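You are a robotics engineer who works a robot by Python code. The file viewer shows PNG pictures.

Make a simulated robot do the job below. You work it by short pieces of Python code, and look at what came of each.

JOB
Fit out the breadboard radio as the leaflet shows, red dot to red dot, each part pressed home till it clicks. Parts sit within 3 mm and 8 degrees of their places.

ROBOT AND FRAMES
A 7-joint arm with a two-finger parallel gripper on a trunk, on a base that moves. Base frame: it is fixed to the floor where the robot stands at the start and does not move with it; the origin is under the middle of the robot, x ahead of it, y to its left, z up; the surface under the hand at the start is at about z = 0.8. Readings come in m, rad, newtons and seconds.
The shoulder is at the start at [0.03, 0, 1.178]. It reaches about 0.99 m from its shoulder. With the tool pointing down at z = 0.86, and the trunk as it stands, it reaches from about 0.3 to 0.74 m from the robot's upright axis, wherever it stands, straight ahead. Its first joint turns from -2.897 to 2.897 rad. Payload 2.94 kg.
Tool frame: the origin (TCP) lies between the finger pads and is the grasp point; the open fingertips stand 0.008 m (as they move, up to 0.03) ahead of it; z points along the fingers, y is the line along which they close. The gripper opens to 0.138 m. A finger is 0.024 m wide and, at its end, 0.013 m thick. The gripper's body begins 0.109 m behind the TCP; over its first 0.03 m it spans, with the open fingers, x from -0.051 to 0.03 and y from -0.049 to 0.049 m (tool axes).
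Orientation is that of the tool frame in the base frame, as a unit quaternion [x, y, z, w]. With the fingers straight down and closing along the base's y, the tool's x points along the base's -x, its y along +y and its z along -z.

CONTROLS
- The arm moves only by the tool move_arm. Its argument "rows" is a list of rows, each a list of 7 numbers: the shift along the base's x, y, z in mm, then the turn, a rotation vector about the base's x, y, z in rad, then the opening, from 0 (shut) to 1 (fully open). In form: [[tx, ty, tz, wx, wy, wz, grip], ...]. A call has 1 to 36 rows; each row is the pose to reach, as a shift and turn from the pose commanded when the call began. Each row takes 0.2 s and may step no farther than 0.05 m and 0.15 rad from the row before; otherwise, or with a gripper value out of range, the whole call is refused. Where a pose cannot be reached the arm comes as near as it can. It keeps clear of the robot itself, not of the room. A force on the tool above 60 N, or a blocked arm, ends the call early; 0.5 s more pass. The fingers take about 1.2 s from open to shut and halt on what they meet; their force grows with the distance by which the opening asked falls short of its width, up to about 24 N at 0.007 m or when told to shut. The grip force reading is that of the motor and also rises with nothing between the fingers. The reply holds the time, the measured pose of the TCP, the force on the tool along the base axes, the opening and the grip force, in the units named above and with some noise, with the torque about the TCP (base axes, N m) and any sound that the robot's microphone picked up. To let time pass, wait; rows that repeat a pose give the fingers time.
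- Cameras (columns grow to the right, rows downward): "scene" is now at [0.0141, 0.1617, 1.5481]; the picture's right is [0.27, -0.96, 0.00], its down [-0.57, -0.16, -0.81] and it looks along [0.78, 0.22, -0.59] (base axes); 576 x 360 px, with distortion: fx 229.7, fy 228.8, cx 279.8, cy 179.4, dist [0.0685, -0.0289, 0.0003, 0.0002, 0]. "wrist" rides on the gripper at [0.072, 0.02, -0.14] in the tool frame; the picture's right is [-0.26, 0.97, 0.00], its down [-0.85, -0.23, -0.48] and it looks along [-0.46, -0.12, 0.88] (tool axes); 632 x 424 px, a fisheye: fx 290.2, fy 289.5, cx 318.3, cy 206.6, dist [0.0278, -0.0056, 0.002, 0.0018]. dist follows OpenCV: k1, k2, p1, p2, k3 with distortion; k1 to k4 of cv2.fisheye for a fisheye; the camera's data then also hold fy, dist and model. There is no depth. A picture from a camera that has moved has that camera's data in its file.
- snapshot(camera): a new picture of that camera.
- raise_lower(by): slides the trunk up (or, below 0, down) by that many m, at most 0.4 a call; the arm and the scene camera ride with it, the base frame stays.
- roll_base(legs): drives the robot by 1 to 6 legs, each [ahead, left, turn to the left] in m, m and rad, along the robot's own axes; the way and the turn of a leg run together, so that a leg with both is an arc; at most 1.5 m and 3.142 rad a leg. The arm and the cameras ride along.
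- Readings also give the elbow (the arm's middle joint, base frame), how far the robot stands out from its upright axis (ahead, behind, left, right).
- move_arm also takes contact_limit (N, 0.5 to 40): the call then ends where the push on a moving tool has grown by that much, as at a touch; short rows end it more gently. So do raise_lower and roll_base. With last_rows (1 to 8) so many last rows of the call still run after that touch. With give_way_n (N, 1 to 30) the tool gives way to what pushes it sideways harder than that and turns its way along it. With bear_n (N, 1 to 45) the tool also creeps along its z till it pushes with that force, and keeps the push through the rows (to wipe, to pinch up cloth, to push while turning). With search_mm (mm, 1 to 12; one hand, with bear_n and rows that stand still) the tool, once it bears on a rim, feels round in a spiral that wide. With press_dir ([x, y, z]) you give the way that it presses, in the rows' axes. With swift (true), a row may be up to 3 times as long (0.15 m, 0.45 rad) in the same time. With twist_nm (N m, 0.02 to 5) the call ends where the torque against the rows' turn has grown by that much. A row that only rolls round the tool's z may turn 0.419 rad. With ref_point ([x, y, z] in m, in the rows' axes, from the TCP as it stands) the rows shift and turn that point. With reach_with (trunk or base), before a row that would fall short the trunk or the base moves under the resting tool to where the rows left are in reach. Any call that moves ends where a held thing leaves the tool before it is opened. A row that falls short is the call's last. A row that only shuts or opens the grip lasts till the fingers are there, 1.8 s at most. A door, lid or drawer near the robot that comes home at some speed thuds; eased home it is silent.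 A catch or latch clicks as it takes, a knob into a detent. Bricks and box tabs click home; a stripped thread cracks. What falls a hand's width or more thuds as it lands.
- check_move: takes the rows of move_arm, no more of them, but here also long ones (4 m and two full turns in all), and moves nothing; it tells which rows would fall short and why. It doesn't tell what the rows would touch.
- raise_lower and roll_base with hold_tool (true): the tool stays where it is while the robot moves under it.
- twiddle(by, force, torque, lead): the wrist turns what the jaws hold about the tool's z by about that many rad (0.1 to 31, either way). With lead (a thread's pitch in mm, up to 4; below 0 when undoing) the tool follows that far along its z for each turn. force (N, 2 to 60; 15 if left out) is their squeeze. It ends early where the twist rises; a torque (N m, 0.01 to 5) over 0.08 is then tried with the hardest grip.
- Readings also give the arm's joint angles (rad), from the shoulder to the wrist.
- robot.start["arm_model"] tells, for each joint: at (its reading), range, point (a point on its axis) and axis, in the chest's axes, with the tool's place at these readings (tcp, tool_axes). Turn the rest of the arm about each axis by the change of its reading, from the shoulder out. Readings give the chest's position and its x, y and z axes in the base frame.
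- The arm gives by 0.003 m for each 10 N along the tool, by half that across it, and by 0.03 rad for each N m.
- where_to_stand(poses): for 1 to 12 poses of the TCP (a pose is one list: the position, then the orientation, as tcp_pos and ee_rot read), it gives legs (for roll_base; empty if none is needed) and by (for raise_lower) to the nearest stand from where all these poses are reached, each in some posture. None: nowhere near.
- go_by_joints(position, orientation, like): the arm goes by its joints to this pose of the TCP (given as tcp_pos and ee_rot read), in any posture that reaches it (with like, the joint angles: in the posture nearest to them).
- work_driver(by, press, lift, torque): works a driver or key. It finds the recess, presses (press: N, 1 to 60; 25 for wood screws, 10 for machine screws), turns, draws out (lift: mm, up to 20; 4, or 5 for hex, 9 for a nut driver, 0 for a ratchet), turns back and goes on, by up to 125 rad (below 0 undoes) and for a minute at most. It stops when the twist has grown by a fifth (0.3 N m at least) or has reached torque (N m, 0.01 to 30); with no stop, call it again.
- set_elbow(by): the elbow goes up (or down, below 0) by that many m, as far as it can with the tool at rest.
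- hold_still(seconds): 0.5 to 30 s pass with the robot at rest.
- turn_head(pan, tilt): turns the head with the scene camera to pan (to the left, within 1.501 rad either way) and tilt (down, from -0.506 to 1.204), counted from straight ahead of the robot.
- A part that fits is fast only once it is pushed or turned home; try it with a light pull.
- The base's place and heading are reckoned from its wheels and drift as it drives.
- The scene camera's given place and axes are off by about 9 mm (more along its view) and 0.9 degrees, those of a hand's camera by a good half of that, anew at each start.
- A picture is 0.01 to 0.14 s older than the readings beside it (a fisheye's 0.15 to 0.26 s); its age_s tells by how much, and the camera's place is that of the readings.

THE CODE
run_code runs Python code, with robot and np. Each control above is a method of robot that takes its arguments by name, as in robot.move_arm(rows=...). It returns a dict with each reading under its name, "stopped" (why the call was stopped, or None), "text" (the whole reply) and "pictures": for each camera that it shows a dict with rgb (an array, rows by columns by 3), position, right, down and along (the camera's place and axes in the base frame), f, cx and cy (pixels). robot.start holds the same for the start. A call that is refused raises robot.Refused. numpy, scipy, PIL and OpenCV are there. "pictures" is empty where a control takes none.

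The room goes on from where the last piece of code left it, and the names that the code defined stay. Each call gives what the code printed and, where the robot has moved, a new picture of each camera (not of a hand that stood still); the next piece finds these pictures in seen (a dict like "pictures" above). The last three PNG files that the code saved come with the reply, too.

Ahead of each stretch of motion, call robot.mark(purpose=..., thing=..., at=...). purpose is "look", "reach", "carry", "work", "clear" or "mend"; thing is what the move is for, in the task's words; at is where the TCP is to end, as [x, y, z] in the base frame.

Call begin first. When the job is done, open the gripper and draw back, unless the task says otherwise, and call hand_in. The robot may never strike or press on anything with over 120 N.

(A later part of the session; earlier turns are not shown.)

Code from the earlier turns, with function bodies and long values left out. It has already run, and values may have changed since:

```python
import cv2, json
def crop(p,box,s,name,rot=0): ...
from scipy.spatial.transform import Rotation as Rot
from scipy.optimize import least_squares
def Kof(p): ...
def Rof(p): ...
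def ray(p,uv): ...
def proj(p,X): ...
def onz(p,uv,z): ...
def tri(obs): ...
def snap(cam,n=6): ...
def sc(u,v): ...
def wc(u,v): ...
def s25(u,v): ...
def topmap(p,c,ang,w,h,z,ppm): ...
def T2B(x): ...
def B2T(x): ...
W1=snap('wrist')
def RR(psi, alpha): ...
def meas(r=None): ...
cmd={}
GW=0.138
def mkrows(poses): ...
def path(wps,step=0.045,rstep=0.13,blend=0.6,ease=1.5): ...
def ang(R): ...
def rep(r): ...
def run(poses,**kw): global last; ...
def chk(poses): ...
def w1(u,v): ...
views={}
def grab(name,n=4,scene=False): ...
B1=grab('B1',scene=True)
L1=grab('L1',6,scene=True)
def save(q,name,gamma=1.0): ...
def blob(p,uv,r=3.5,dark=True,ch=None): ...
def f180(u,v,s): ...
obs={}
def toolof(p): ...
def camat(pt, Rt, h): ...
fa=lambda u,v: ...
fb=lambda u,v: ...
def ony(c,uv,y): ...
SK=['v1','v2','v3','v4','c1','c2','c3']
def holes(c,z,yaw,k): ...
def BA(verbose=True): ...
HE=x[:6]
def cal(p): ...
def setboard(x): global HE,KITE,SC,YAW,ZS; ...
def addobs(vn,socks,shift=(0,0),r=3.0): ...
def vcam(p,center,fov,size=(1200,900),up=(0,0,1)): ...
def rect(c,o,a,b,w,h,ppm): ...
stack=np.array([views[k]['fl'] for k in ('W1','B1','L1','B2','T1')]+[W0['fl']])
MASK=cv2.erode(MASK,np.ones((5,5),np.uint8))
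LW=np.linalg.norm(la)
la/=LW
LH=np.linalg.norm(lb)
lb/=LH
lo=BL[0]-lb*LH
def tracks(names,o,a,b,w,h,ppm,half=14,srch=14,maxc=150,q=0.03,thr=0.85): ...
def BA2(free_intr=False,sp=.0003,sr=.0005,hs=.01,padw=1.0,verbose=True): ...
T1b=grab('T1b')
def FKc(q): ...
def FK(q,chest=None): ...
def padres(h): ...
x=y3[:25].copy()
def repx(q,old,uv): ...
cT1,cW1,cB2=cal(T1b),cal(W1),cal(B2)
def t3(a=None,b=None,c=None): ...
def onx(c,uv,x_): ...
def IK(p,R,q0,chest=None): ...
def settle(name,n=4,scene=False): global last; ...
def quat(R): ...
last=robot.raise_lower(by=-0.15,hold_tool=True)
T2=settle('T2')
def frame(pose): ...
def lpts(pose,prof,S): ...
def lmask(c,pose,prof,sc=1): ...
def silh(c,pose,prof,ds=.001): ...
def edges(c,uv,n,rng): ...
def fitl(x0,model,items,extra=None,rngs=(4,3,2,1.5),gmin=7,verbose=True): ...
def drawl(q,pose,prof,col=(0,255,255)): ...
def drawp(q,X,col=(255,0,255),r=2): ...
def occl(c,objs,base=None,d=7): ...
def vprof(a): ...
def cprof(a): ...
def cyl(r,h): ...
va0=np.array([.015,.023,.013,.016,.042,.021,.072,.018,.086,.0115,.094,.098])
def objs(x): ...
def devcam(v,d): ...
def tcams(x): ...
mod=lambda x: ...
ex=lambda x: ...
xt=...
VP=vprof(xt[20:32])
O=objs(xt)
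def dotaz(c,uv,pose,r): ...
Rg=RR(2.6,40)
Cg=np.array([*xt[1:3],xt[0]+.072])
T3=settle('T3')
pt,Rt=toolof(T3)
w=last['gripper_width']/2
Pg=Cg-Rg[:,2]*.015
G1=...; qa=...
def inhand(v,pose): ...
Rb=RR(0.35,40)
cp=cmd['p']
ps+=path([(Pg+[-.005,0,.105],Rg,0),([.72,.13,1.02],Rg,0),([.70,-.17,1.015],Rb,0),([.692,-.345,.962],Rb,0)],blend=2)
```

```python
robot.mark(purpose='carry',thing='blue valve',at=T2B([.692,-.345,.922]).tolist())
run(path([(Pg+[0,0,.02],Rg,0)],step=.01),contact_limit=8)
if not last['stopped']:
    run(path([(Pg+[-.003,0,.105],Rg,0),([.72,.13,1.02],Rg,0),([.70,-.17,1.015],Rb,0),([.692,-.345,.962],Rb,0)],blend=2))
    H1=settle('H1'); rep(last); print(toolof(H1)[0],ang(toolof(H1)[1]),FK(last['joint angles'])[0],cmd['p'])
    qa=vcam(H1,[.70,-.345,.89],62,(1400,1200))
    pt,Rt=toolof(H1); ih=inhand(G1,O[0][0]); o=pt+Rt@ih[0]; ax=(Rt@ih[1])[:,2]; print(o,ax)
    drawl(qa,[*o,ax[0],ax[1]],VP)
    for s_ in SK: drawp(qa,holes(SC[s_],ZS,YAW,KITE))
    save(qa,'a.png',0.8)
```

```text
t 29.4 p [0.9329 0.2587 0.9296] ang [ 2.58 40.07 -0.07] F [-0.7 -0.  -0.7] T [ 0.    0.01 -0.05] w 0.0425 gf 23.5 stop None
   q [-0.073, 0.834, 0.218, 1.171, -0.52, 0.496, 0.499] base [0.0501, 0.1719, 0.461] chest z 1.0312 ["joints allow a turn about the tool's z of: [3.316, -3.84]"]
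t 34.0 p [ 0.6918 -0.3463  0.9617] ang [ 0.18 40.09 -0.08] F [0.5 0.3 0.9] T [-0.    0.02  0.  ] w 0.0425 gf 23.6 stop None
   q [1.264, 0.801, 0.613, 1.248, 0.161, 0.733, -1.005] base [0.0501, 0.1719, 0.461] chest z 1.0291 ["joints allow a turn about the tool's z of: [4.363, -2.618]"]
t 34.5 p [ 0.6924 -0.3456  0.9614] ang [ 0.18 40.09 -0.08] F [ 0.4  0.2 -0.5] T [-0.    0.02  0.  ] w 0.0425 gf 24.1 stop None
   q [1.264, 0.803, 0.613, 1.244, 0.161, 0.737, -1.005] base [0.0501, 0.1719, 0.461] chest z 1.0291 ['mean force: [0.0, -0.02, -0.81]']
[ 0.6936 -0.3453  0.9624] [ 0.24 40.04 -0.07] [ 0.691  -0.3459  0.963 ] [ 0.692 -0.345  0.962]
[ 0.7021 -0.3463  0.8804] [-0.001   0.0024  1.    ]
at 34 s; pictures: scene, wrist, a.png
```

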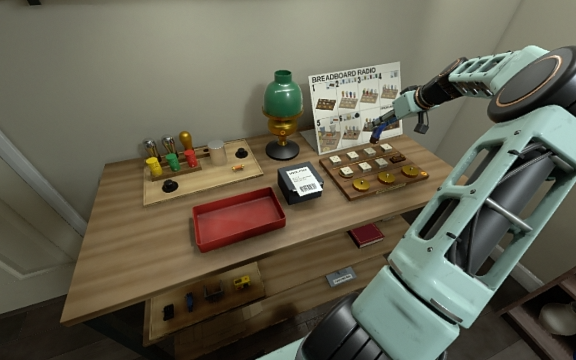

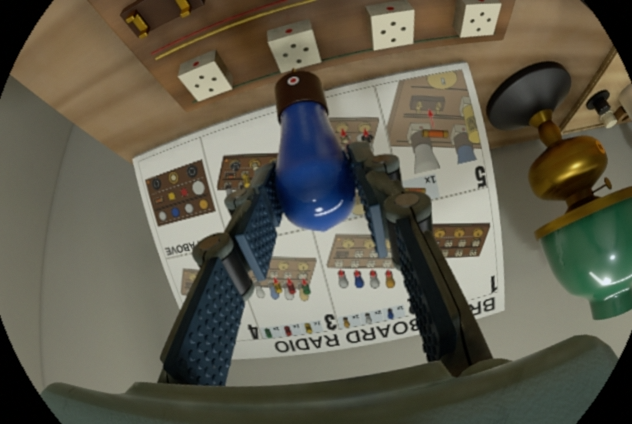

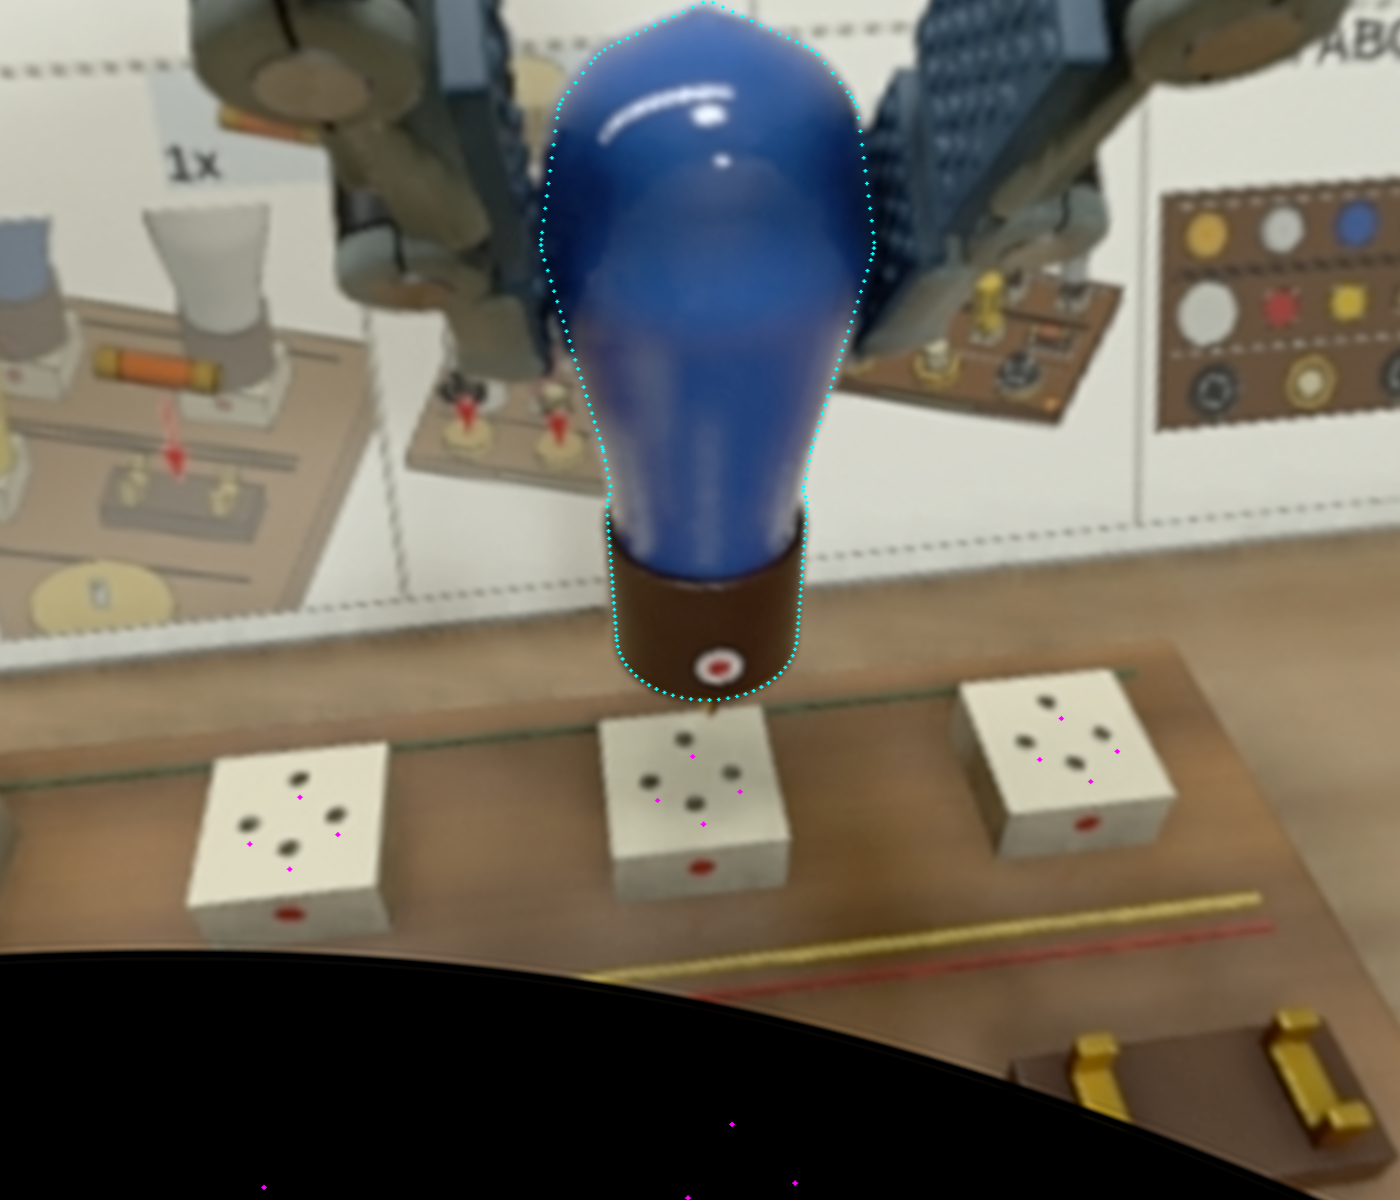

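```python
addobs('H1',['v1','v2','v3','v4'],shift=(0.5,4.6))
MH=np.ones((424,632),np.uint8); cv2.fillPoly(MH,[np.array([(270,66),(322,66),(345,135),(405,150),(440,200),(500,350),(632,330),(632,424),(0,424),(0,380),(150,375),(190,240),(220,190),(265,158)],np.int32)],0); MH[stack.max((0,3))<12]=0; MH=cv2.erode(MH,np.ones((5,5),np.uint8))
VM={'H1':MH}
def tracks(names,o,a,b,w,h,ppm,half=14,srch=14,maxc=150,q=0.03,thr=0.85):
    R={}
    for n_ in names:
        im,uv=rect(cal(views[n_]),o,a,b,w,h,ppm); m=cv2.remap(VM.get(n_,MASK),uv[...,0],uv[...,1],cv2.INTER_NEAREST)
        R[n_]=(cv2.GaussianBlur(im,(0,0),1.5),uv,cv2.erode(m,np.ones((2*half+5,)*2,np.uint8)))
    out=[];used=np.ones_like(R[names[0]][2]); B=half+srch+1; used[:B]=0;used[-B:]=0;used[:,:B]=0;used[:,-B:]=0
    for ref in names[:2]:
        im,uv,m=R[ref]; pts=cv2.goodFeaturesToTrack(im.mean(2),maxc,q,half,mask=m*used,blockSize=9)
        if pts is None: continue
        for x_,y_ in pts[:,0].astype(int):
            t={ref:uv[y_,x_].astype(float)}; T=im[y_-half:y_+half+1,x_-half:x_+half+1]
            for n_ in names:
                if n_==ref or not R[n_][2][y_,x_]: continue
                s=cv2.matchTemplate(R[n_][0][y_-half-srch:y_+half+srch+1,x_-half-srch:x_+half+srch+1],T,cv2.TM_CCOEFF_NORMED)
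                j,i=np.unravel_index(s.argmax(),s.shape)
                if s[j,i]<thr or min(i,j)==0 or max(i,j)==2*srch: continue
                g=np.array([s[j,i+1]-s[j,i-1],s[j+1,i]-s[j-1,i]])/2; hxy=(s[j+1,i+1]+s[j-1,i-1]-s[j+1,i-1]-s[j-1,i+1])/4
                d=-np.linalg.solve(np.array([[s[j,i+1]+s[j,i-1]-2*s[j,i],hxy],[hxy,s[j+1,i]+s[j-1,i]-2*s[j,i]]]),g)
                if np.abs(d).max()>1: continue
                t[n_]=proj(cal(views[n_]),o+(x_+i-srch+d[0])/ppm*a+(y_+j-srch+d[1])/ppm*b)
            if len(t)>1: out.append((o+x_/ppm*a+y_/ppm*b,t)); cv2.circle(used,(int(x_),int(y_)),half,0,-1)
    return out,R
trL,R_=tracks(['B2','L1','B1','T1b','W1','H1'],lo-la*.02-lb*.02,la,lb,LW+.04,LH+.04,1300)
LAG={'B1','B2','L1','W1','T1'}
def BA3(freeH=False):
    vn=sorted({o[0] for o in obs}|{v for _,t in trL for v in t}); tl={v:toolof(views[v]) for v in vn}
    idx={v:[i for i,(_,t) in enumerate(trL) if v in t] for v in vn}; UV={v:np.array([trL[i][1][v] for i in idx[v]]) for v in vn}
    ln=np.cross(la,lb); info={}; PS=np.array([[.0015]*3+[.004]*3 if v in LAG else [.0005]*3+[.0012]*3 for v in vn])
    def f(x):
        h=x[:6]; z,yaw=x[6:8]; k=x[8:11]; C=x[11:25].reshape(7,2); pl=x[25:28]; dv=x[28:].reshape(-1,6)
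        H={s:holes(C[i],z,yaw,k) for i,s in enumerate(SK)}; r=[]; r2=[]; cams={}
        nn=ln+pl[0]*la+pl[1]*lb; oo=lo+ln*pl[2]; Xs=np.zeros((len(trL),3)); Wt=np.zeros(len(trL))
        for j,v in enumerate(vn):
            c=camat(tl[v][0]+dv[j,:3],Rot.from_rotvec(dv[j,3:]).as_matrix()@tl[v][1],h); cams[v]=c
            ks=[o for o in obs if o[0]==v]
            if ks: r.append(((proj(c,np.array([H[o[1]][o[2]] for o in ks]))-np.array([obs[o] for o in ks]))/0.1).ravel())
            if idx[v]:
                d=ray(c,UV[v]); t=((oo-c['position'])@nn)/(d@nn); w=(d@nn)**2/t**2; Xs[idx[v]]+=(c['position']+d*t[:,None])*w[:,None]; Wt[idx[v]]+=w
        Xs/=Wt[:,None]
        for v in vn:
            if idx[v]: e_=(proj(cams[v],Xs[idx[v]])-UV[v]); info[v]=round(float(np.median(np.abs(e_))),3); r2.append((e_/0.25).ravel())
        info['holes']=np.sqrt(np.mean(np.concatenate(r)**2))*.1
        r2=np.concatenate(r2); r2=np.sign(r2)*np.sqrt(np.log1p(r2**2))
        return np.concatenate(r+[r2,padres(h),(h-HE)/(.01 if freeH else 1e-6),(dv/PS).ravel()])
    s=least_squares(f,np.r_[x[:25],np.zeros(3+6*len(vn))],x_scale=1e-3); sd=np.sqrt(np.diag(np.linalg.inv(s.jac.T@s.jac))); y=s.x; f(y)
    print('cost',s.cost,'h',y[:6],sd[:6]);print('z,yaw,k',y[6],np.degrees(y[7]),y[8:11],sd[6:8]);print(y[11:25].reshape(7,2).T,sd[11:13]);print(info); print(vn,'\n',y[28:].reshape(-1,6))
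    return y,dict(zip(vn,y[28:].reshape(-1,6)))
y1,DV=BA3(); y2,DV2=BA3(True)
```

```text
v1 [[-0.3, 4.1], [-0.4, 4.3], [-0.2, 4.3], [-0.4, 4.5]]
v2 [[0.9, 4.3], [1.0, 4.5], [1.2, 4.5], [1.0, 4.8]]
v3 [[2.8, 3.8], [2.7, 4.2], [2.9, 4.1], [2.9, 4.6]]
v4 [[4.0, 3.0], [4.1, 3.3], [4.3, 3.1], [4.3, 3.3]]
cost 138.216924929295 h [-0.0107 -0.0022  0.012   0.0042 -0.008  -0.0096] [0. 0. 0. 0. 0. 0.]
z,yaw,k 0.8373010926790977 0.4086191138263414 [0.0097 0.008  0.0065] [0.0004 0.0016]
[[ 0.7031  0.7037  0.7043  0.7048  0.6312  0.6317  0.6323]
 [-0.192  -0.268  -0.344  -0.4199 -0.1965 -0.2714 -0.3414]] [0.0004 0.0004]
{'B1': 0.052, 'B2': 0.037, 'H1': 0.045, 'L1': 0.029, 'T1b': 0.069, 'W1': 0.05, 'holes': np.float64(0.05470608637323077)}
['B1', 'B2', 'H1', 'L1', 'T1b', 'W1'] 
 [[ 0.0013  0.0025  0.0004 -0.0015  0.0032  0.0025]
 [ 0.0008 -0.0002 -0.0001 -0.0058 -0.0002 -0.0014]
 [ 0.     -0.0001 -0.001  -0.0014 -0.001  -0.001 ]
 [ 0.0004 -0.0002 -0.0009  0.0051  0.0094  0.002 ]
 [-0.0003 -0.0001  0.001  -0.0039  0.0002 -0.0001]
 [ 0.0004  0.0003  0.0005 -0.005  -0.0002  0.0022]]
cost 132.16099599713422 h [-0.0108 -0.0019  0.0119  0.0073 -0.0069 -0.01  ] [0.0003 0.0002 0.0005 0.0011 0.0025 0.0011]
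z,yaw,k 0.8375932136579773 0.3616052977859748 [0.0097 0.008  0.0065] [0.0006 0.0019]
[[ 0.7028  0.7033  0.7039  0.7044  0.6309  0.6314  0.6319]
 [-0.1923 -0.2682 -0.3442 -0.4202 -0.1966 -0.2715 -0.3416]] [0.0007 0.0004]
{'B1': 0.051, 'B2': 0.036, 'H1': 0.045, 'L1': 0.027, 'T1b': 0.067, 'W1': 0.051, 'holes': np.float64(0.05421340748601068)}
['B1', 'B2', 'H1', 'L1', 'T1b', 'W1'] 
 [[ 0.0012  0.0027  0.0005  0.0001  0.0028  0.0012]
 [ 0.0008 -0.0002 -0.0001 -0.0044 -0.0013 -0.001 ]
 [-0.0002 -0.0002 -0.0007 -0.0002 -0.001  -0.0005]
 [ 0.0001 -0.0003 -0.0004  0.0068  0.0098  0.0025]
 [-0.0001 -0.0001  0.0006 -0.0023  0.      0.0005]
 [ 0.0003  0.0003  0.0003 -0.0033  0.0003  0.0017]]
at 34 s; pictures: none, as the robot has not moved
```

```python
x=y2[:25].copy(); setboard(x)
def localize(v,socks,skip=(),verbose=True):
    """tool pose of a view from the visible socket holes"""
    c=cal(v); P=[];U=[]
    for s_ in socks:
        Hs=holes(SC[s_],ZS,YAW,KITE)
        for i,u in enumerate(proj(c,Hs)):
            if (s_,i) in skip or u[1]<3: continue
            b=blob(c,u,3.0)
            if b[1]<-15 and np.linalg.norm(b[0]-u)<5 and .6<abs(b[2])<2.5: P.append(Hs[i]);U.append(b[0])
    P=np.array(P);U=np.array(U)
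    s=least_squares(lambda d:np.r_[((proj(devcam(v,d),P)-U)/.1).ravel(),d/np.r_[[.002]*3,[.0012]*3]],np.zeros(6),x_scale=1e-3,loss='soft_l1')
    if verbose: print('loc n',len(P),'dev',s.x,'rms',round(np.sqrt(np.mean(s.fun[:-6]**2))*.1,3),'sd',np.sqrt(np.diag(np.linalg.inv(s.jac.T@s.jac)))[:3])
    return s.x
def devtool(v,d):
    pt,Rt=toolof(v); return pt+d[:3],Rot.from_rotvec(d[3:]).as_matrix()@Rt
dH=localize(H1,['v1','v2','v3','v4']); cH=devcam(H1,dH)
# finger mask at ~45 mm opening
MF=np.ones((424,632),np.uint8)
cv2.fillPoly(MF,[np.array([(343,138),(375,136),(412,152),(446,200),(500,350),(632,330),(632,424),(420,424),(400,262),(372,262),(352,190)],np.int32)],0)
cv2.fillPoly(MF,[np.array([(250,165),(280,160),(290,200),(268,285),(235,330),(225,424),(0,424),(0,380),(150,375),(180,240),(215,190)],np.int32)],0)
MF[stack.max((0,3))<12]=0; MF[:2]=0; MF=cv2.erode(MF,np.ones((3,3),np.uint8))
TV=[T2,T1b,W1,T3,G1]; TM=[MASK,MASK,MASK,MF,MF]
def tcams(x): return [devcam(v,x[35+6*i:41+6*i]) for i,v in enumerate(TV)]
mod=lambda x:[(c,*o) for c in tcams(x) for o in objs(x)]
ex=lambda x:np.r_[(x[20:32]-va0)/.004,x[35:]/np.concatenate([[.0005]*3+[.003 if v is W1 else .0012]*3 for v in TV])]
O=objs(xt); X0=np.r_[xt[:35],np.zeros(30)]
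its=[occl(c,O[4:],m) if i<4 else m for c,m in zip(tcams(X0),TM) for i in range(8)]
xt,sd=fitl(X0,mod,its,ex,(2,1.5)); print(xt[:20],sd[:20],xt[20:35],xt[35:].reshape(-1,6),sep='\n')
VP=vprof(xt[20:32]); CP=cprof(xt[32:35]); O=objs(xt)
pt,Rt=devtool(G1,xt[-6:]); ih=(Rt.T@(np.array(O[0][0][:3])-pt),Rt.T)
pt,Rt=devtool(H1,dH); o=pt+Rt@ih[0]; ax=(Rt@ih[1])[:,2]; print('valve bottom',o,ax,'socket',SC['v3'],ZS)
red=(1,-.5,-.5)
dG=blob(G1,(293,81),2.5,ch=(0,1,0))[0]; dHh=blob(H1,(293,81),2.5,ch=(0,1,0))[0]; print('dot',dG,dHh,dotaz(cH,dHh,[*o,*ax[:2]],.0156))
def vcamc(p,center,fov,size=(1200,900),up=(0,0,1)):
    d=np.array(center)-p['position']; d=d/np.linalg.norm(d); r=np.cross(d,up); r/=np.linalg.norm(r); dn=np.cross(d,r); f=size[0]/2/np.tan(np.radians(fov)/2)
    q=dict(position=p['position'],right=r,down=dn,along=d,f=f,fy=f,cx=size[0]/2,cy=size[1]/2,dist=np.zeros(5),model='radial')
    a,b=np.meshgrid((np.arange(size[0])-q['cx'])/f,(np.arange(size[1])-q['cy'])/f)
    uv=proj(p,p['position']+d+a[...,None]*r+b[...,None]*dn).astype(np.float32)
    q['rgb']=np.clip(cv2.remap(p['fl'],uv[...,0],uv[...,1],cv2.INTER_LANCZOS4),0,255).astype(np.uint8); return q
qa=vcamc(cH,[.704,-.33,.86],32,(1400,1100)); drawl(qa,[*o,*ax[:2]],VP)
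for s_ in ('v2','v3'):
    drawp(qa,holes(SC[s_],ZS,YAW,KITE)); drawp(qa,[[SC[s_][0]+a,SC[s_][1]+b,ZS] for a in (-.017,.017) for b in (-.017,.017)])
drawp(qa,[o+[-.0065,0,-l] for l in (.010,.012,.014,.016)],(0,255,0),1)
save(qa,'a.png',0.8)
```

```text
loc n 14 dev [-0.0001 -0.0002 -0.0006 -0.0003 -0.0002 -0.0005] rms 0.05 sd [0.0002 0.0001 0.0001]
fit n [299, 257, 184, 196, 224, 221, 208, 266, 232, 234, 18, 18, 233, 121, 183, 297, 266, 224, 151, 144, 239, 239, 238, 318, 271, 202, 238, 210, 120, 91, 67, 245, 213, 191, 180, 217, 85, 59, 12, 199] med [0.3, 0.2, 0.17, 0.57, 0.18, 0.22, 0.18, 0.14, 0.27, 0.19, 0.09, 0.33, 0.24, 0.27, 0.14, 0.12, 0.22, 0.18, 0.43, 0.28, 0.24, 0.2, 0.22, 0.22, 0.28, 0.32, 0.32, 0.51, 0.16, 0.31, 0.12, 0.15, 0.38, 0.32, 0.45, 0.45, 0.14, 0.2, 1.1, 0.23]
[0.8245 0.9426 0.2584 0.94   0.3184 0.9371 0.3783 0.9351 0.4397 0.8654 0.3149 0.8626 0.3751 0.8597 0.4353 0.8749 0.2188 0.8052 0.0295 0.0832]
[0.0004 0.0005 0.0003 0.0005 0.0003 0.0005 0.0003 0.0005 0.0004 0.0004 0.0003 0.0004 0.0003 0.0004 0.0004 0.0004 0.0003 0.0005 0.0001 0.0002]
[0.0153 0.0277 0.0139 0.0154 0.0419 0.0212 0.0719 0.0178 0.0876 0.0138 0.0925 0.0999 0.0161 0.017  0.0574]
[[-0.     -0.0003 -0.0001  0.0004  0.0005  0.0003]
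 [ 0.0004 -0.0002  0.0002 -0.0016 -0.0004 -0.0006]
 [-0.0001  0.0007 -0.0001 -0.0026  0.0026  0.0033]
 [-0.0002  0.0001  0.0001  0.0013  0.0015  0.002 ]
 [-0.0001 -0.0003 -0.0001  0.0006  0.0024 -0.0008]]
valve bottom [ 0.7023 -0.3468  0.8792] [-0.0035  0.0034  1.    ] socket [ 0.7039 -0.3442] 0.8375932136579773
dot [292.6854  80.2061] [292.8999  80.0175] (-0.6, 0.008)
at 34 s; pictures: a.png
```

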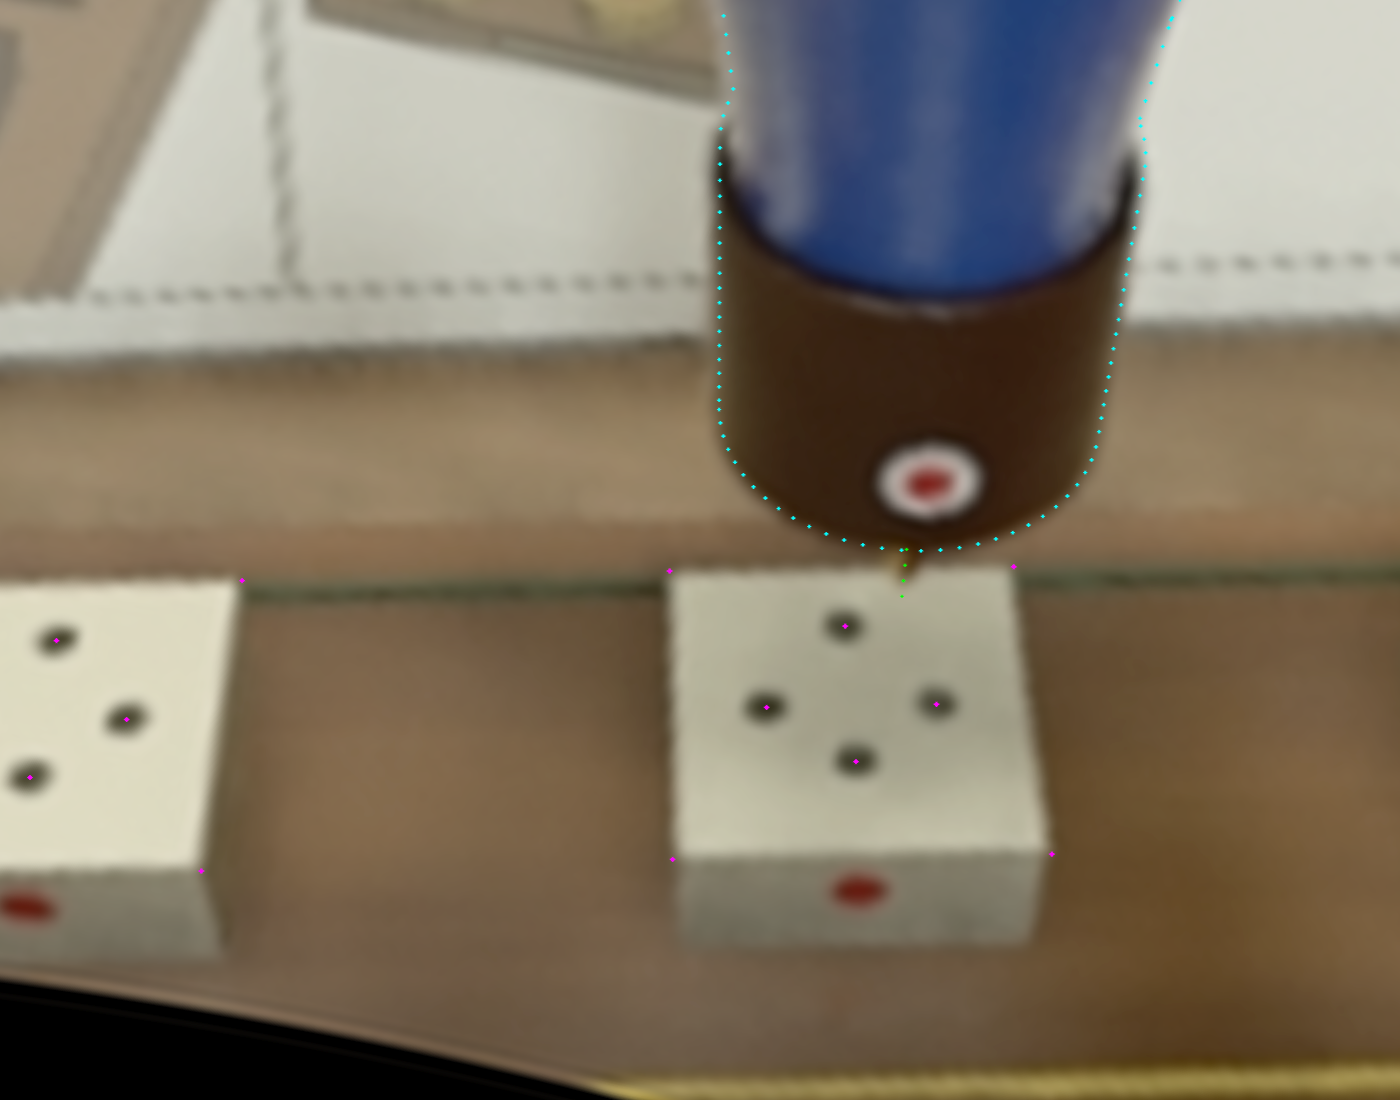

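```python
def heldpose(v,d,ih,prof,hc,mask,sp=.0003,sa=.03,rngs=(3,2,1.5),verbose=True):
    """refit the held part; prior keeps the gripped point (height hc on its axis)"""
    c=devcam(v,d); pt,Rt=devtool(v,d); o=pt+Rt@ih[0]; ax=(Rt@ih[1])[:,2]; g=o+ax*hc; x0=np.r_[o,ax[:2]]
    ex=lambda x:np.r_[(x[:3]+frame(x)[1][:,2]*hc-g)/sp,(x[3:]-x0[3:])/sa]
    p,sd=fitl(x0,lambda x:[(c,x,prof)],[mask],ex,rngs,verbose=verbose)
    if verbose: print('held',p,'vs grip',p-x0)
    return p
def aim(v,d,pose,target,dyaw=0.,level=True):
    """commanded tool pose that brings the part's origin to target, upright"""
    pt,Rt=devtool(v,d); o,R=frame(pose); D=Rot.from_euler('z',dyaw,degrees=True).as_matrix()@(R.T if level else np.eye(3))
    return cmd['p']+(np.array(target)+D@(pt-o))-pt,D@cmd['R']
hp=heldpose(H1,dH,ih,VP,.072,MF); print(dotaz(cH,dHh,hp,.0156))
P,R=aim(H1,dH,hp,[*SC['v3'],ZS+.017],0.3); print(P,ang(R))
run(path([(P,R,0)],step=.012))
H2=settle('H2'); d2=localize(H2,['v1','v2','v4']); hp=heldpose(H2,d2,ih,VP,.072,MF); c=devcam(H2,d2); print('err',hp[:3]-[*SC['v3'],ZS],dotaz(c,blob(H2,(293,81),2.5,ch=(0,1,0))[0],hp,.0156))
qa=vcamc(c,[.704,-.344,.85],26,(1200,1000)); drawl(qa,hp,VP); drawp(qa,holes(SC['v3'],ZS,YAW,KITE)); save(qa,'a.png',0.8)
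```

```text
fit n [215] med [0.25]
held [ 0.7018 -0.3465  0.8795  0.0026  0.0039] vs grip [-0.0005  0.0003  0.0003  0.0061  0.0005]
(0.1, 0.0081)
[ 0.6939 -0.343   0.9371] [ 0.65 40.15  0.22]
t 35.6 p [ 0.6944 -0.3418  0.9364] ang [ 0.77 40.11 -0.17] F [ 0.1 -0.2 -0.3] T [-0.02  0.01  0.  ] w 0.0425 gf 23.8 stop None
   q [1.265, 0.834, 0.616, 1.272, 0.161, 0.688, -1.033] base [0.0501, 0.1719, 0.461] chest z 1.0291 ["joints allow a turn about the tool's z of: [4.538, -2.618]"]
loc n 11 dev [ 0.0012 -0.0003  0.0003 -0.005  -0.      0.0001] rms 0.047 sd [0.0001 0.0001 0.0001]
fit n [218] med [0.24]
held [ 0.7044 -0.3437  0.8542 -0.0005  0.004 ] vs grip [-0.0005  0.0002  0.0003  0.0048  0.0013]
err [0.0005 0.0005 0.0166] (0.5, 0.0081)
at 36 s; pictures: scene, wrist, a.png
```

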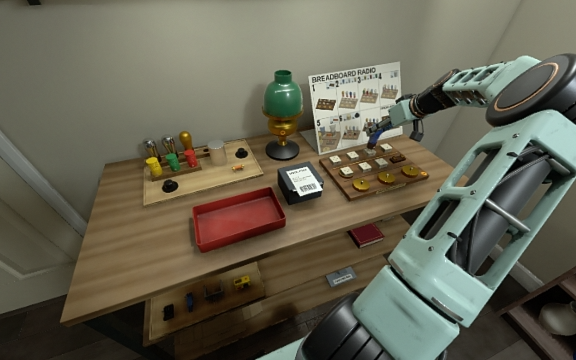

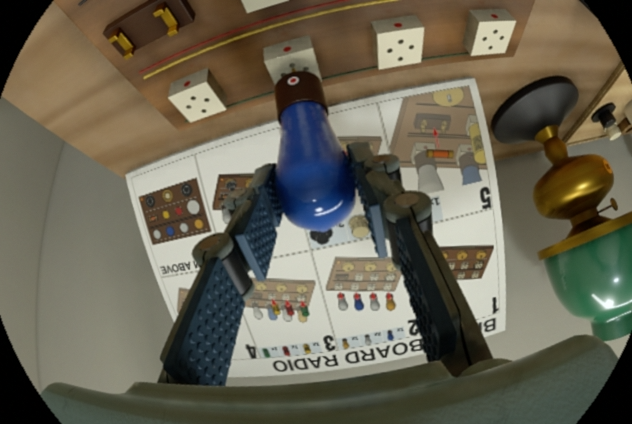

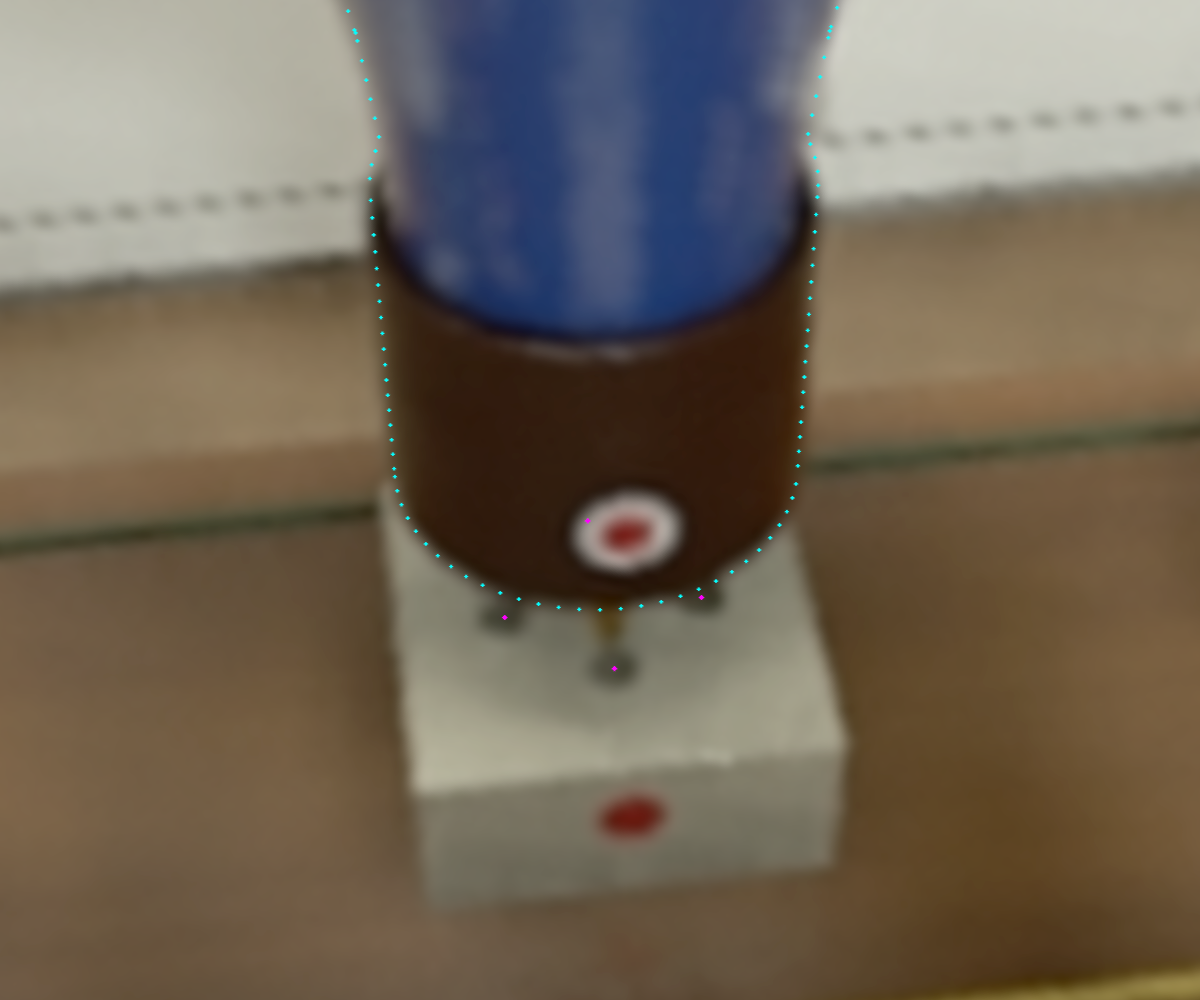

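```python
robot.mark(purpose='work',thing='blue valve',at=T2B(P-[0,0,.017]).tolist())
P1=P+[-.0004,-.0003,0]
run([(P1-[0,0,z],R,0) for z in np.r_[.001,np.arange(.003,.0175,.002)]],contact_limit=4)
print(last['text'])
H3=settle('H3'); rep(last); d3=localize(H3,['v1','v2','v4']); hp=heldpose(H3,d3,ih,VP,.072,MF); c=devcam(H3,d3); print('err',hp[:3]-[*SC['v3'],ZS])
qa=vcamc(c,[.704,-.344,.85],26,(1200,1000)); drawl(qa,hp,VP); save(qa,'a.png',0.8)
```

```text
t 38.2 p [ 0.6955 -0.3435  0.922 ] ang [ 0.72 40.47  0.26] F [-1.3 -0.1  3.5] T [ 0.    0.01 -0.01] w 0.0425 gf 24.0 stop None
   q [1.271, 0.859, 0.621, 1.279, 0.164, 0.668, -1.052] base [0.0501, 0.1719, 0.461] chest z 1.0292 ["joints allow a turn about the tool's z of: [4.538, -2.618]"]
time_s: 38.2
tcp_pos: [0.7757, -0.0039, 0.922]
ee_rot: [-0.216, 0.913, 0.082, 0.336]
contact_force: [-1.1, -0.7, 3.5]
torque: [0.0, 0.01, -0.01]
gripper_width: 0.0425
gripper_force: 24.0
joint angles: [1.271, 0.859, 0.621, 1.279, 0.164, 0.668, -1.052]
elbow: [0.2915, -0.0149, 1.2428]
joints allow a turn about the tool's z of: [4.538, -2.618]
trunk travel left (down, up): [-0.249, 0.205]
robot x, y, heading: [0.0501, 0.1719, 0.461]
stands out: [0.601, 0.283, 0.283, 0.531]
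chest position: [0.0499, 0.1677, 1.0292]
chest axes: [[0.8969, 0.4422, 0.0003], [-0.4422, 0.8969, -0.0002], [-0.0004, 0.0001, 1.0]]
head pan, tilt: [-0.349, 0.749]
t 38.7 p [ 0.6956 -0.3436  0.922 ] ang [ 0.72 40.47  0.26] F [0.4 0.  3. ] T [ 0.01 -0.    0.02] w 0.0425 gf 23.6 stop None
   q [1.271, 0.859, 0.621, 1.279, 0.164, 0.667, -1.052] base [0.0501, 0.1719, 0.461] chest z 1.0291 ['mean force: [-0.41, -0.38, 3.16]']
loc n 10 dev [ 0.0013  0.0002  0.     -0.0012  0.      0.0003] rms 0.044 sd [0.0001 0.0001 0.0001]
fit n [219] med [0.25]
held [ 0.7038 -0.344   0.8394  0.0023 -0.0026] vs grip [-0.0012  0.0003  0.0003  0.012   0.0017]
err [-0.0001  0.0002  0.0018]
at 39 s; pictures: scene, wrist, a.png
```

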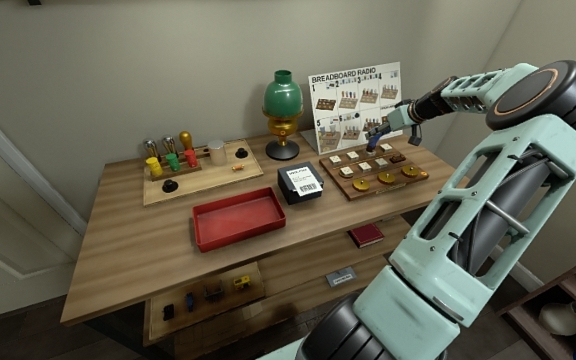

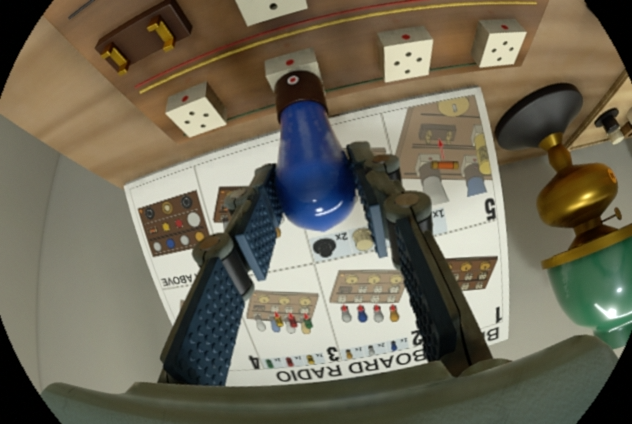

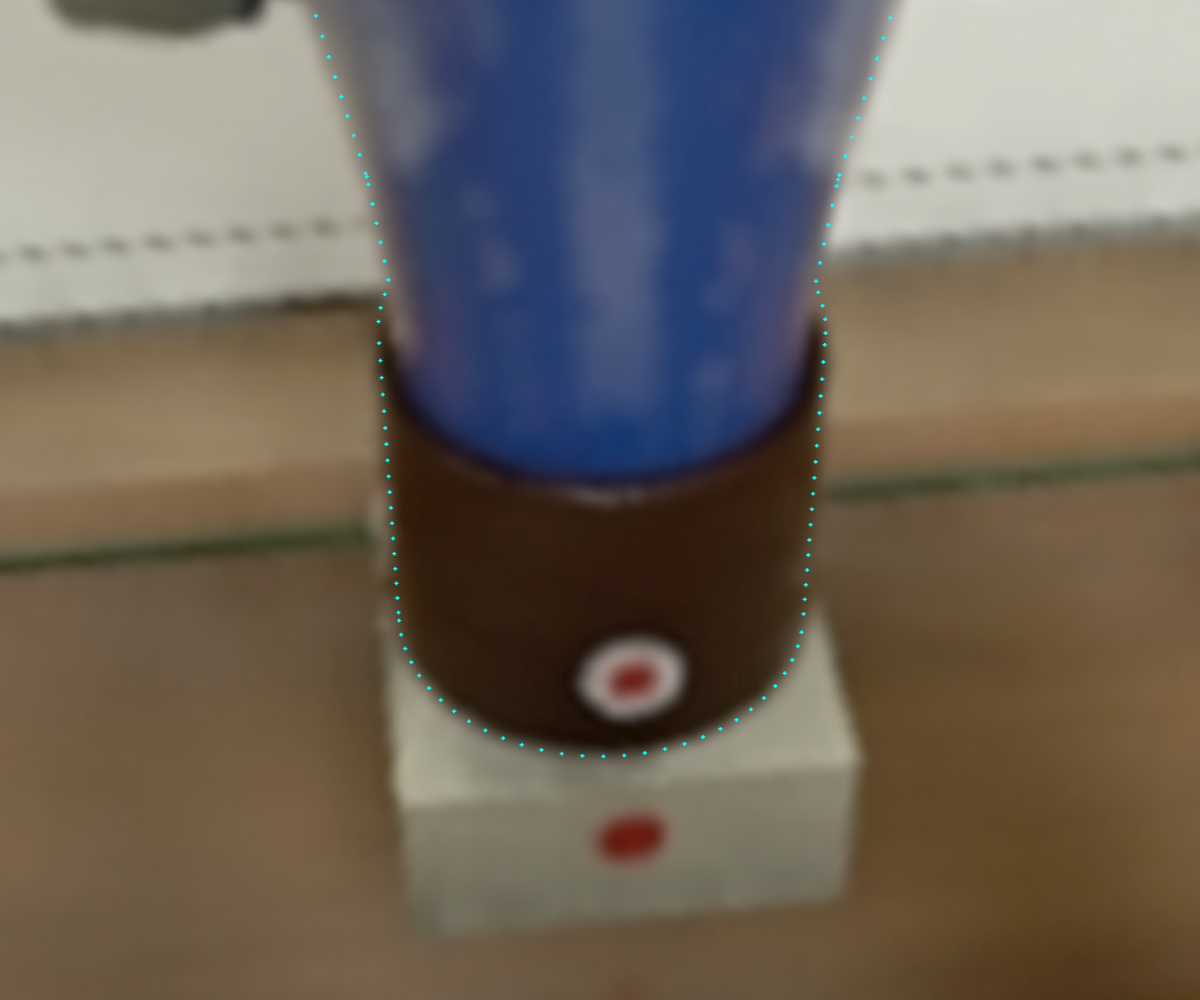

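```python
dn=np.array([.3,0,-1.])
P2=cmd['p'].copy()
run([(P2+dn*z,R,0) for z in (.001,.002,.003)])
H4=settle('H4',2); rep(last); d3=localize(H4,['v1','v2','v4']); hp=heldpose(H4,d3,ih,VP,.072,MF,sp=.0006); print('err',hp[:3]-[*SC['v3'],ZS])
```

```text
t 39.4 p [ 0.6927 -0.3435  0.9233] ang [ 0.61 40.48  0.3 ] F [-1.6  0.8  6.3] T [ 0.   -0.04  0.03] w 0.0425 gf 23.9 stop None
   q [1.274, 0.86, 0.621, 1.283, 0.164, 0.665, -1.056] base [0.0501, 0.1719, 0.461] chest z 1.028 ["joints allow a turn about the tool's z of: [4.538, -2.618]", 'heard: snap']
t 39.9 p [ 0.6927 -0.3435  0.9233] ang [ 0.73 40.37  0.29] F [-4.8  0.6  6.5] T [ 0.03 -0.03  0.03] w 0.0425 gf 23.7 stop None
   q [1.272, 0.86, 0.621, 1.281, 0.164, 0.665, -1.054] base [0.0501, 0.1718, 0.461] chest z 1.028 ['mean force: [-3.99, -0.29, 5.96]']
loc n 11 dev [ 0.0016  0.0001  0.001  -0.0005 -0.     -0.0003] rms 0.076 sd [0.0001 0.0001 0.0001]
fit n [215] med [0.22]
held [ 0.7031 -0.344   0.8388 -0.0136  0.0006] vs grip [-0.001   0.0003  0.0006 -0.0032  0.0046]
err [-0.0008  0.0002  0.0012]
at 40 s; pictures: scene, wrist
```

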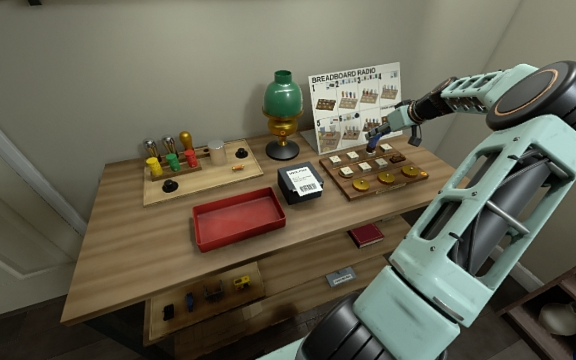

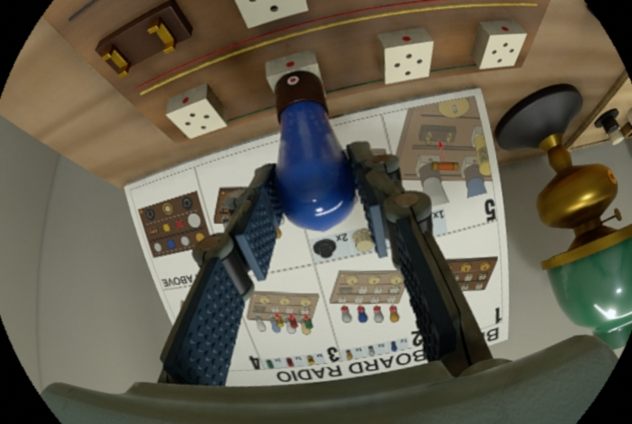

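```python
Pn=P1+[-.0008,0,-.0154]
run([(Pn,R,0),(Pn+[0,0,.002],R,0)])
H5=settle('H5',2); rep(last); d3=localize(H5,['v1','v2','v4']); hp=heldpose(H5,d3,ih,VP,.072,MF,sp=.0006); print('err',hp[:3]-[*SC['v3'],ZS])
```

```text
t 40.5 p [ 0.6927 -0.3435  0.9233] ang [ 0.56 40.31  0.23] F [-0.5 -0.8 -2.8] T [-0.12 -0.02 -0.01] w 0.0425 gf 23.1 stop None
   q [1.274, 0.857, 0.621, 1.285, 0.164, 0.667, -1.052] base [0.0502, 0.1719, 0.463] chest z 1.0288 ["joints allow a turn about the tool's z of: [4.538, -2.618]"]
t 41.0 p [ 0.6927 -0.3435  0.9233] ang [ 0.57 40.21  0.25] F [-1.4  0.1 -5.3] T [-0.05  0.    0.02] w 0.0425 gf 23.8 stop None
   q [1.272, 0.857, 0.62, 1.283, 0.162, 0.668, -1.052] base [0.0501, 0.1719, 0.461] chest z 1.0289 ['mean force: [-0.38, -0.14, -4.09]']
loc n 11 dev [ 0.0004 -0.0006 -0.0007 -0.0007  0.0001  0.0009] rms 0.043 sd [0.0001 0.0001 0.0001]
fit n [213] med [0.18]
held [ 0.7031 -0.3441  0.8389 -0.013   0.0005] vs grip [-0.0007  0.0002  0.0006 -0.0071  0.0048]
err [-0.0008  0.0002  0.0013]
at 41 s; pictures: scene, wrist
```

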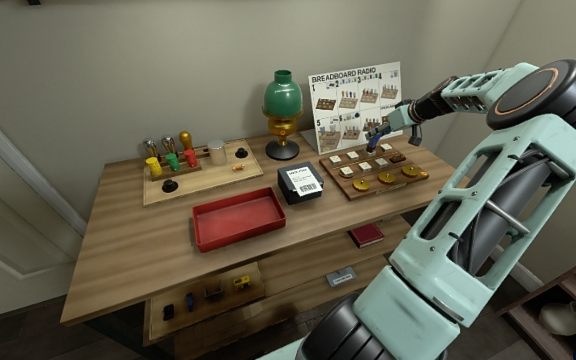

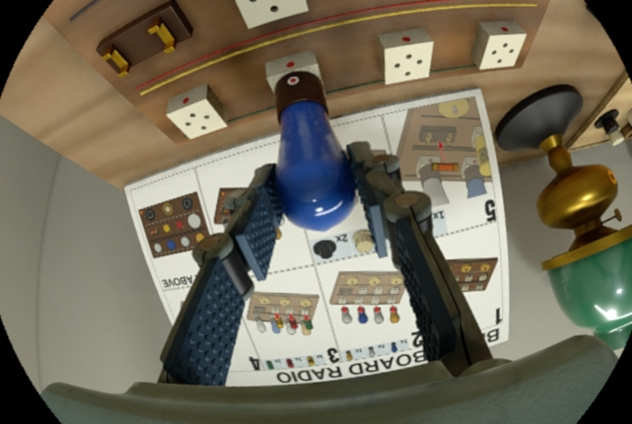

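```python
def leave(thing,Pn,g_open,back=.03):
    R=cmd['R']; robot.mark(purpose='clear',thing=thing,at=T2B(Pn-R[:,2]*back).tolist())
    run([(Pn,R,g_open/GW),(Pn,R,g_open/GW)])
def rackfit(v,ids,mask,front=()):
    """view deviation from the parts still standing in the tray"""
    c=cal(v); its=[occl(c,[O[j] for j in front if j!=i],mask) if i<4 else mask for i in ids]
    d,sd=fitl(np.zeros(6),lambda d:[(devcam(v,d),*O[i]) for i in ids],its,lambda d:d/np.r_[[.001]*3,[.002]*3],(3,2,1.5)); print('dev',d); return d
def to_valve(i,thing):
    Cg=np.array(O[i][0][:3])+[0,0,.0724]; Pg=Cg-Rg[:,2]*.015
    robot.mark(purpose='reach',thing=thing,at=T2B(Pg).tolist()); R=cmd['R']; p=cmd['p']; g=cmd['g']
    run(path([(p-R[:,2]*.08,R,g),([.68,-.06,.997],Rg,g),([.77,.18,.99],Rg,.049/GW),(Cg-Rg[:,2]*.10,Rg,.049/GW),(Cg-Rg[:,2]*.062,Rg,.049/GW)],blend=2))
    return Cg,Pg
leave('blue valve',Pn,.056)
if last['gripper_width']>.05:
    Cg,Pg=to_valve(1,'gold valve')
    v=settle('T4',3); d=rackfit(v,[1,4,5,6,7],MF,(4,5,6,7)); pt,Rt=devtool(v,d); print('bulb in tool',Rt.T@(Cg-pt),ang(Rt))
    pt3,Rt3=devtool(T3,xt[53:59]); print('blue was',Rt3.T@(np.array(O[0][0][:3])+[0,0,.0724]-pt3))
    qa=vcamc(devcam(v,d),Cg-[0,0,.02],55,(1200,900))
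    for o in O[1:3]: drawl(qa,*o)
    save(qa,'a.png',.8)
```

```text
t 42.1 p [ 0.6928 -0.3436  0.9234] ang [ 0.57 40.21  0.25] F [0.8 0.6 0.7] T [-0.01  0.02  0.  ] w 0.0556 gf 0.0 stop None
   q [1.271, 0.857, 0.618, 1.281, 0.162, 0.67, -1.051] base [0.0501, 0.1719, 0.461] chest z 1.029 ["joints allow a turn about the tool's z of: [4.538, -2.618]"]
t 47.2 p [0.9012 0.3162 0.9458] ang [ 2.67 40.02  0.17] F [0.  0.3 0.4] T [0.02 0.02 0.  ] w 0.0497 gf 0.0 stop None
   q [-0.264, 0.754, 0.058, 1.248, -0.428, 0.492, 0.562] base [0.0501, 0.1719, 0.461] chest z 1.0291 ["joints allow a turn about the tool's z of: [3.316, -4.014]"]
fit n [256, 174, 119, 86, 226] med [0.38, 0.36, 0.21, 0.21, 0.13]
dev [-0.0004  0.0006 -0.0001  0.0018  0.006   0.002 ]
bulb in tool [ 0.0004 -0.0014  0.0605] [ 2.69 39.69  0.34]
blue was [ 0.0001 -0.0003  0.0609]
at 48 s; pictures: scene, wrist, a.png
```

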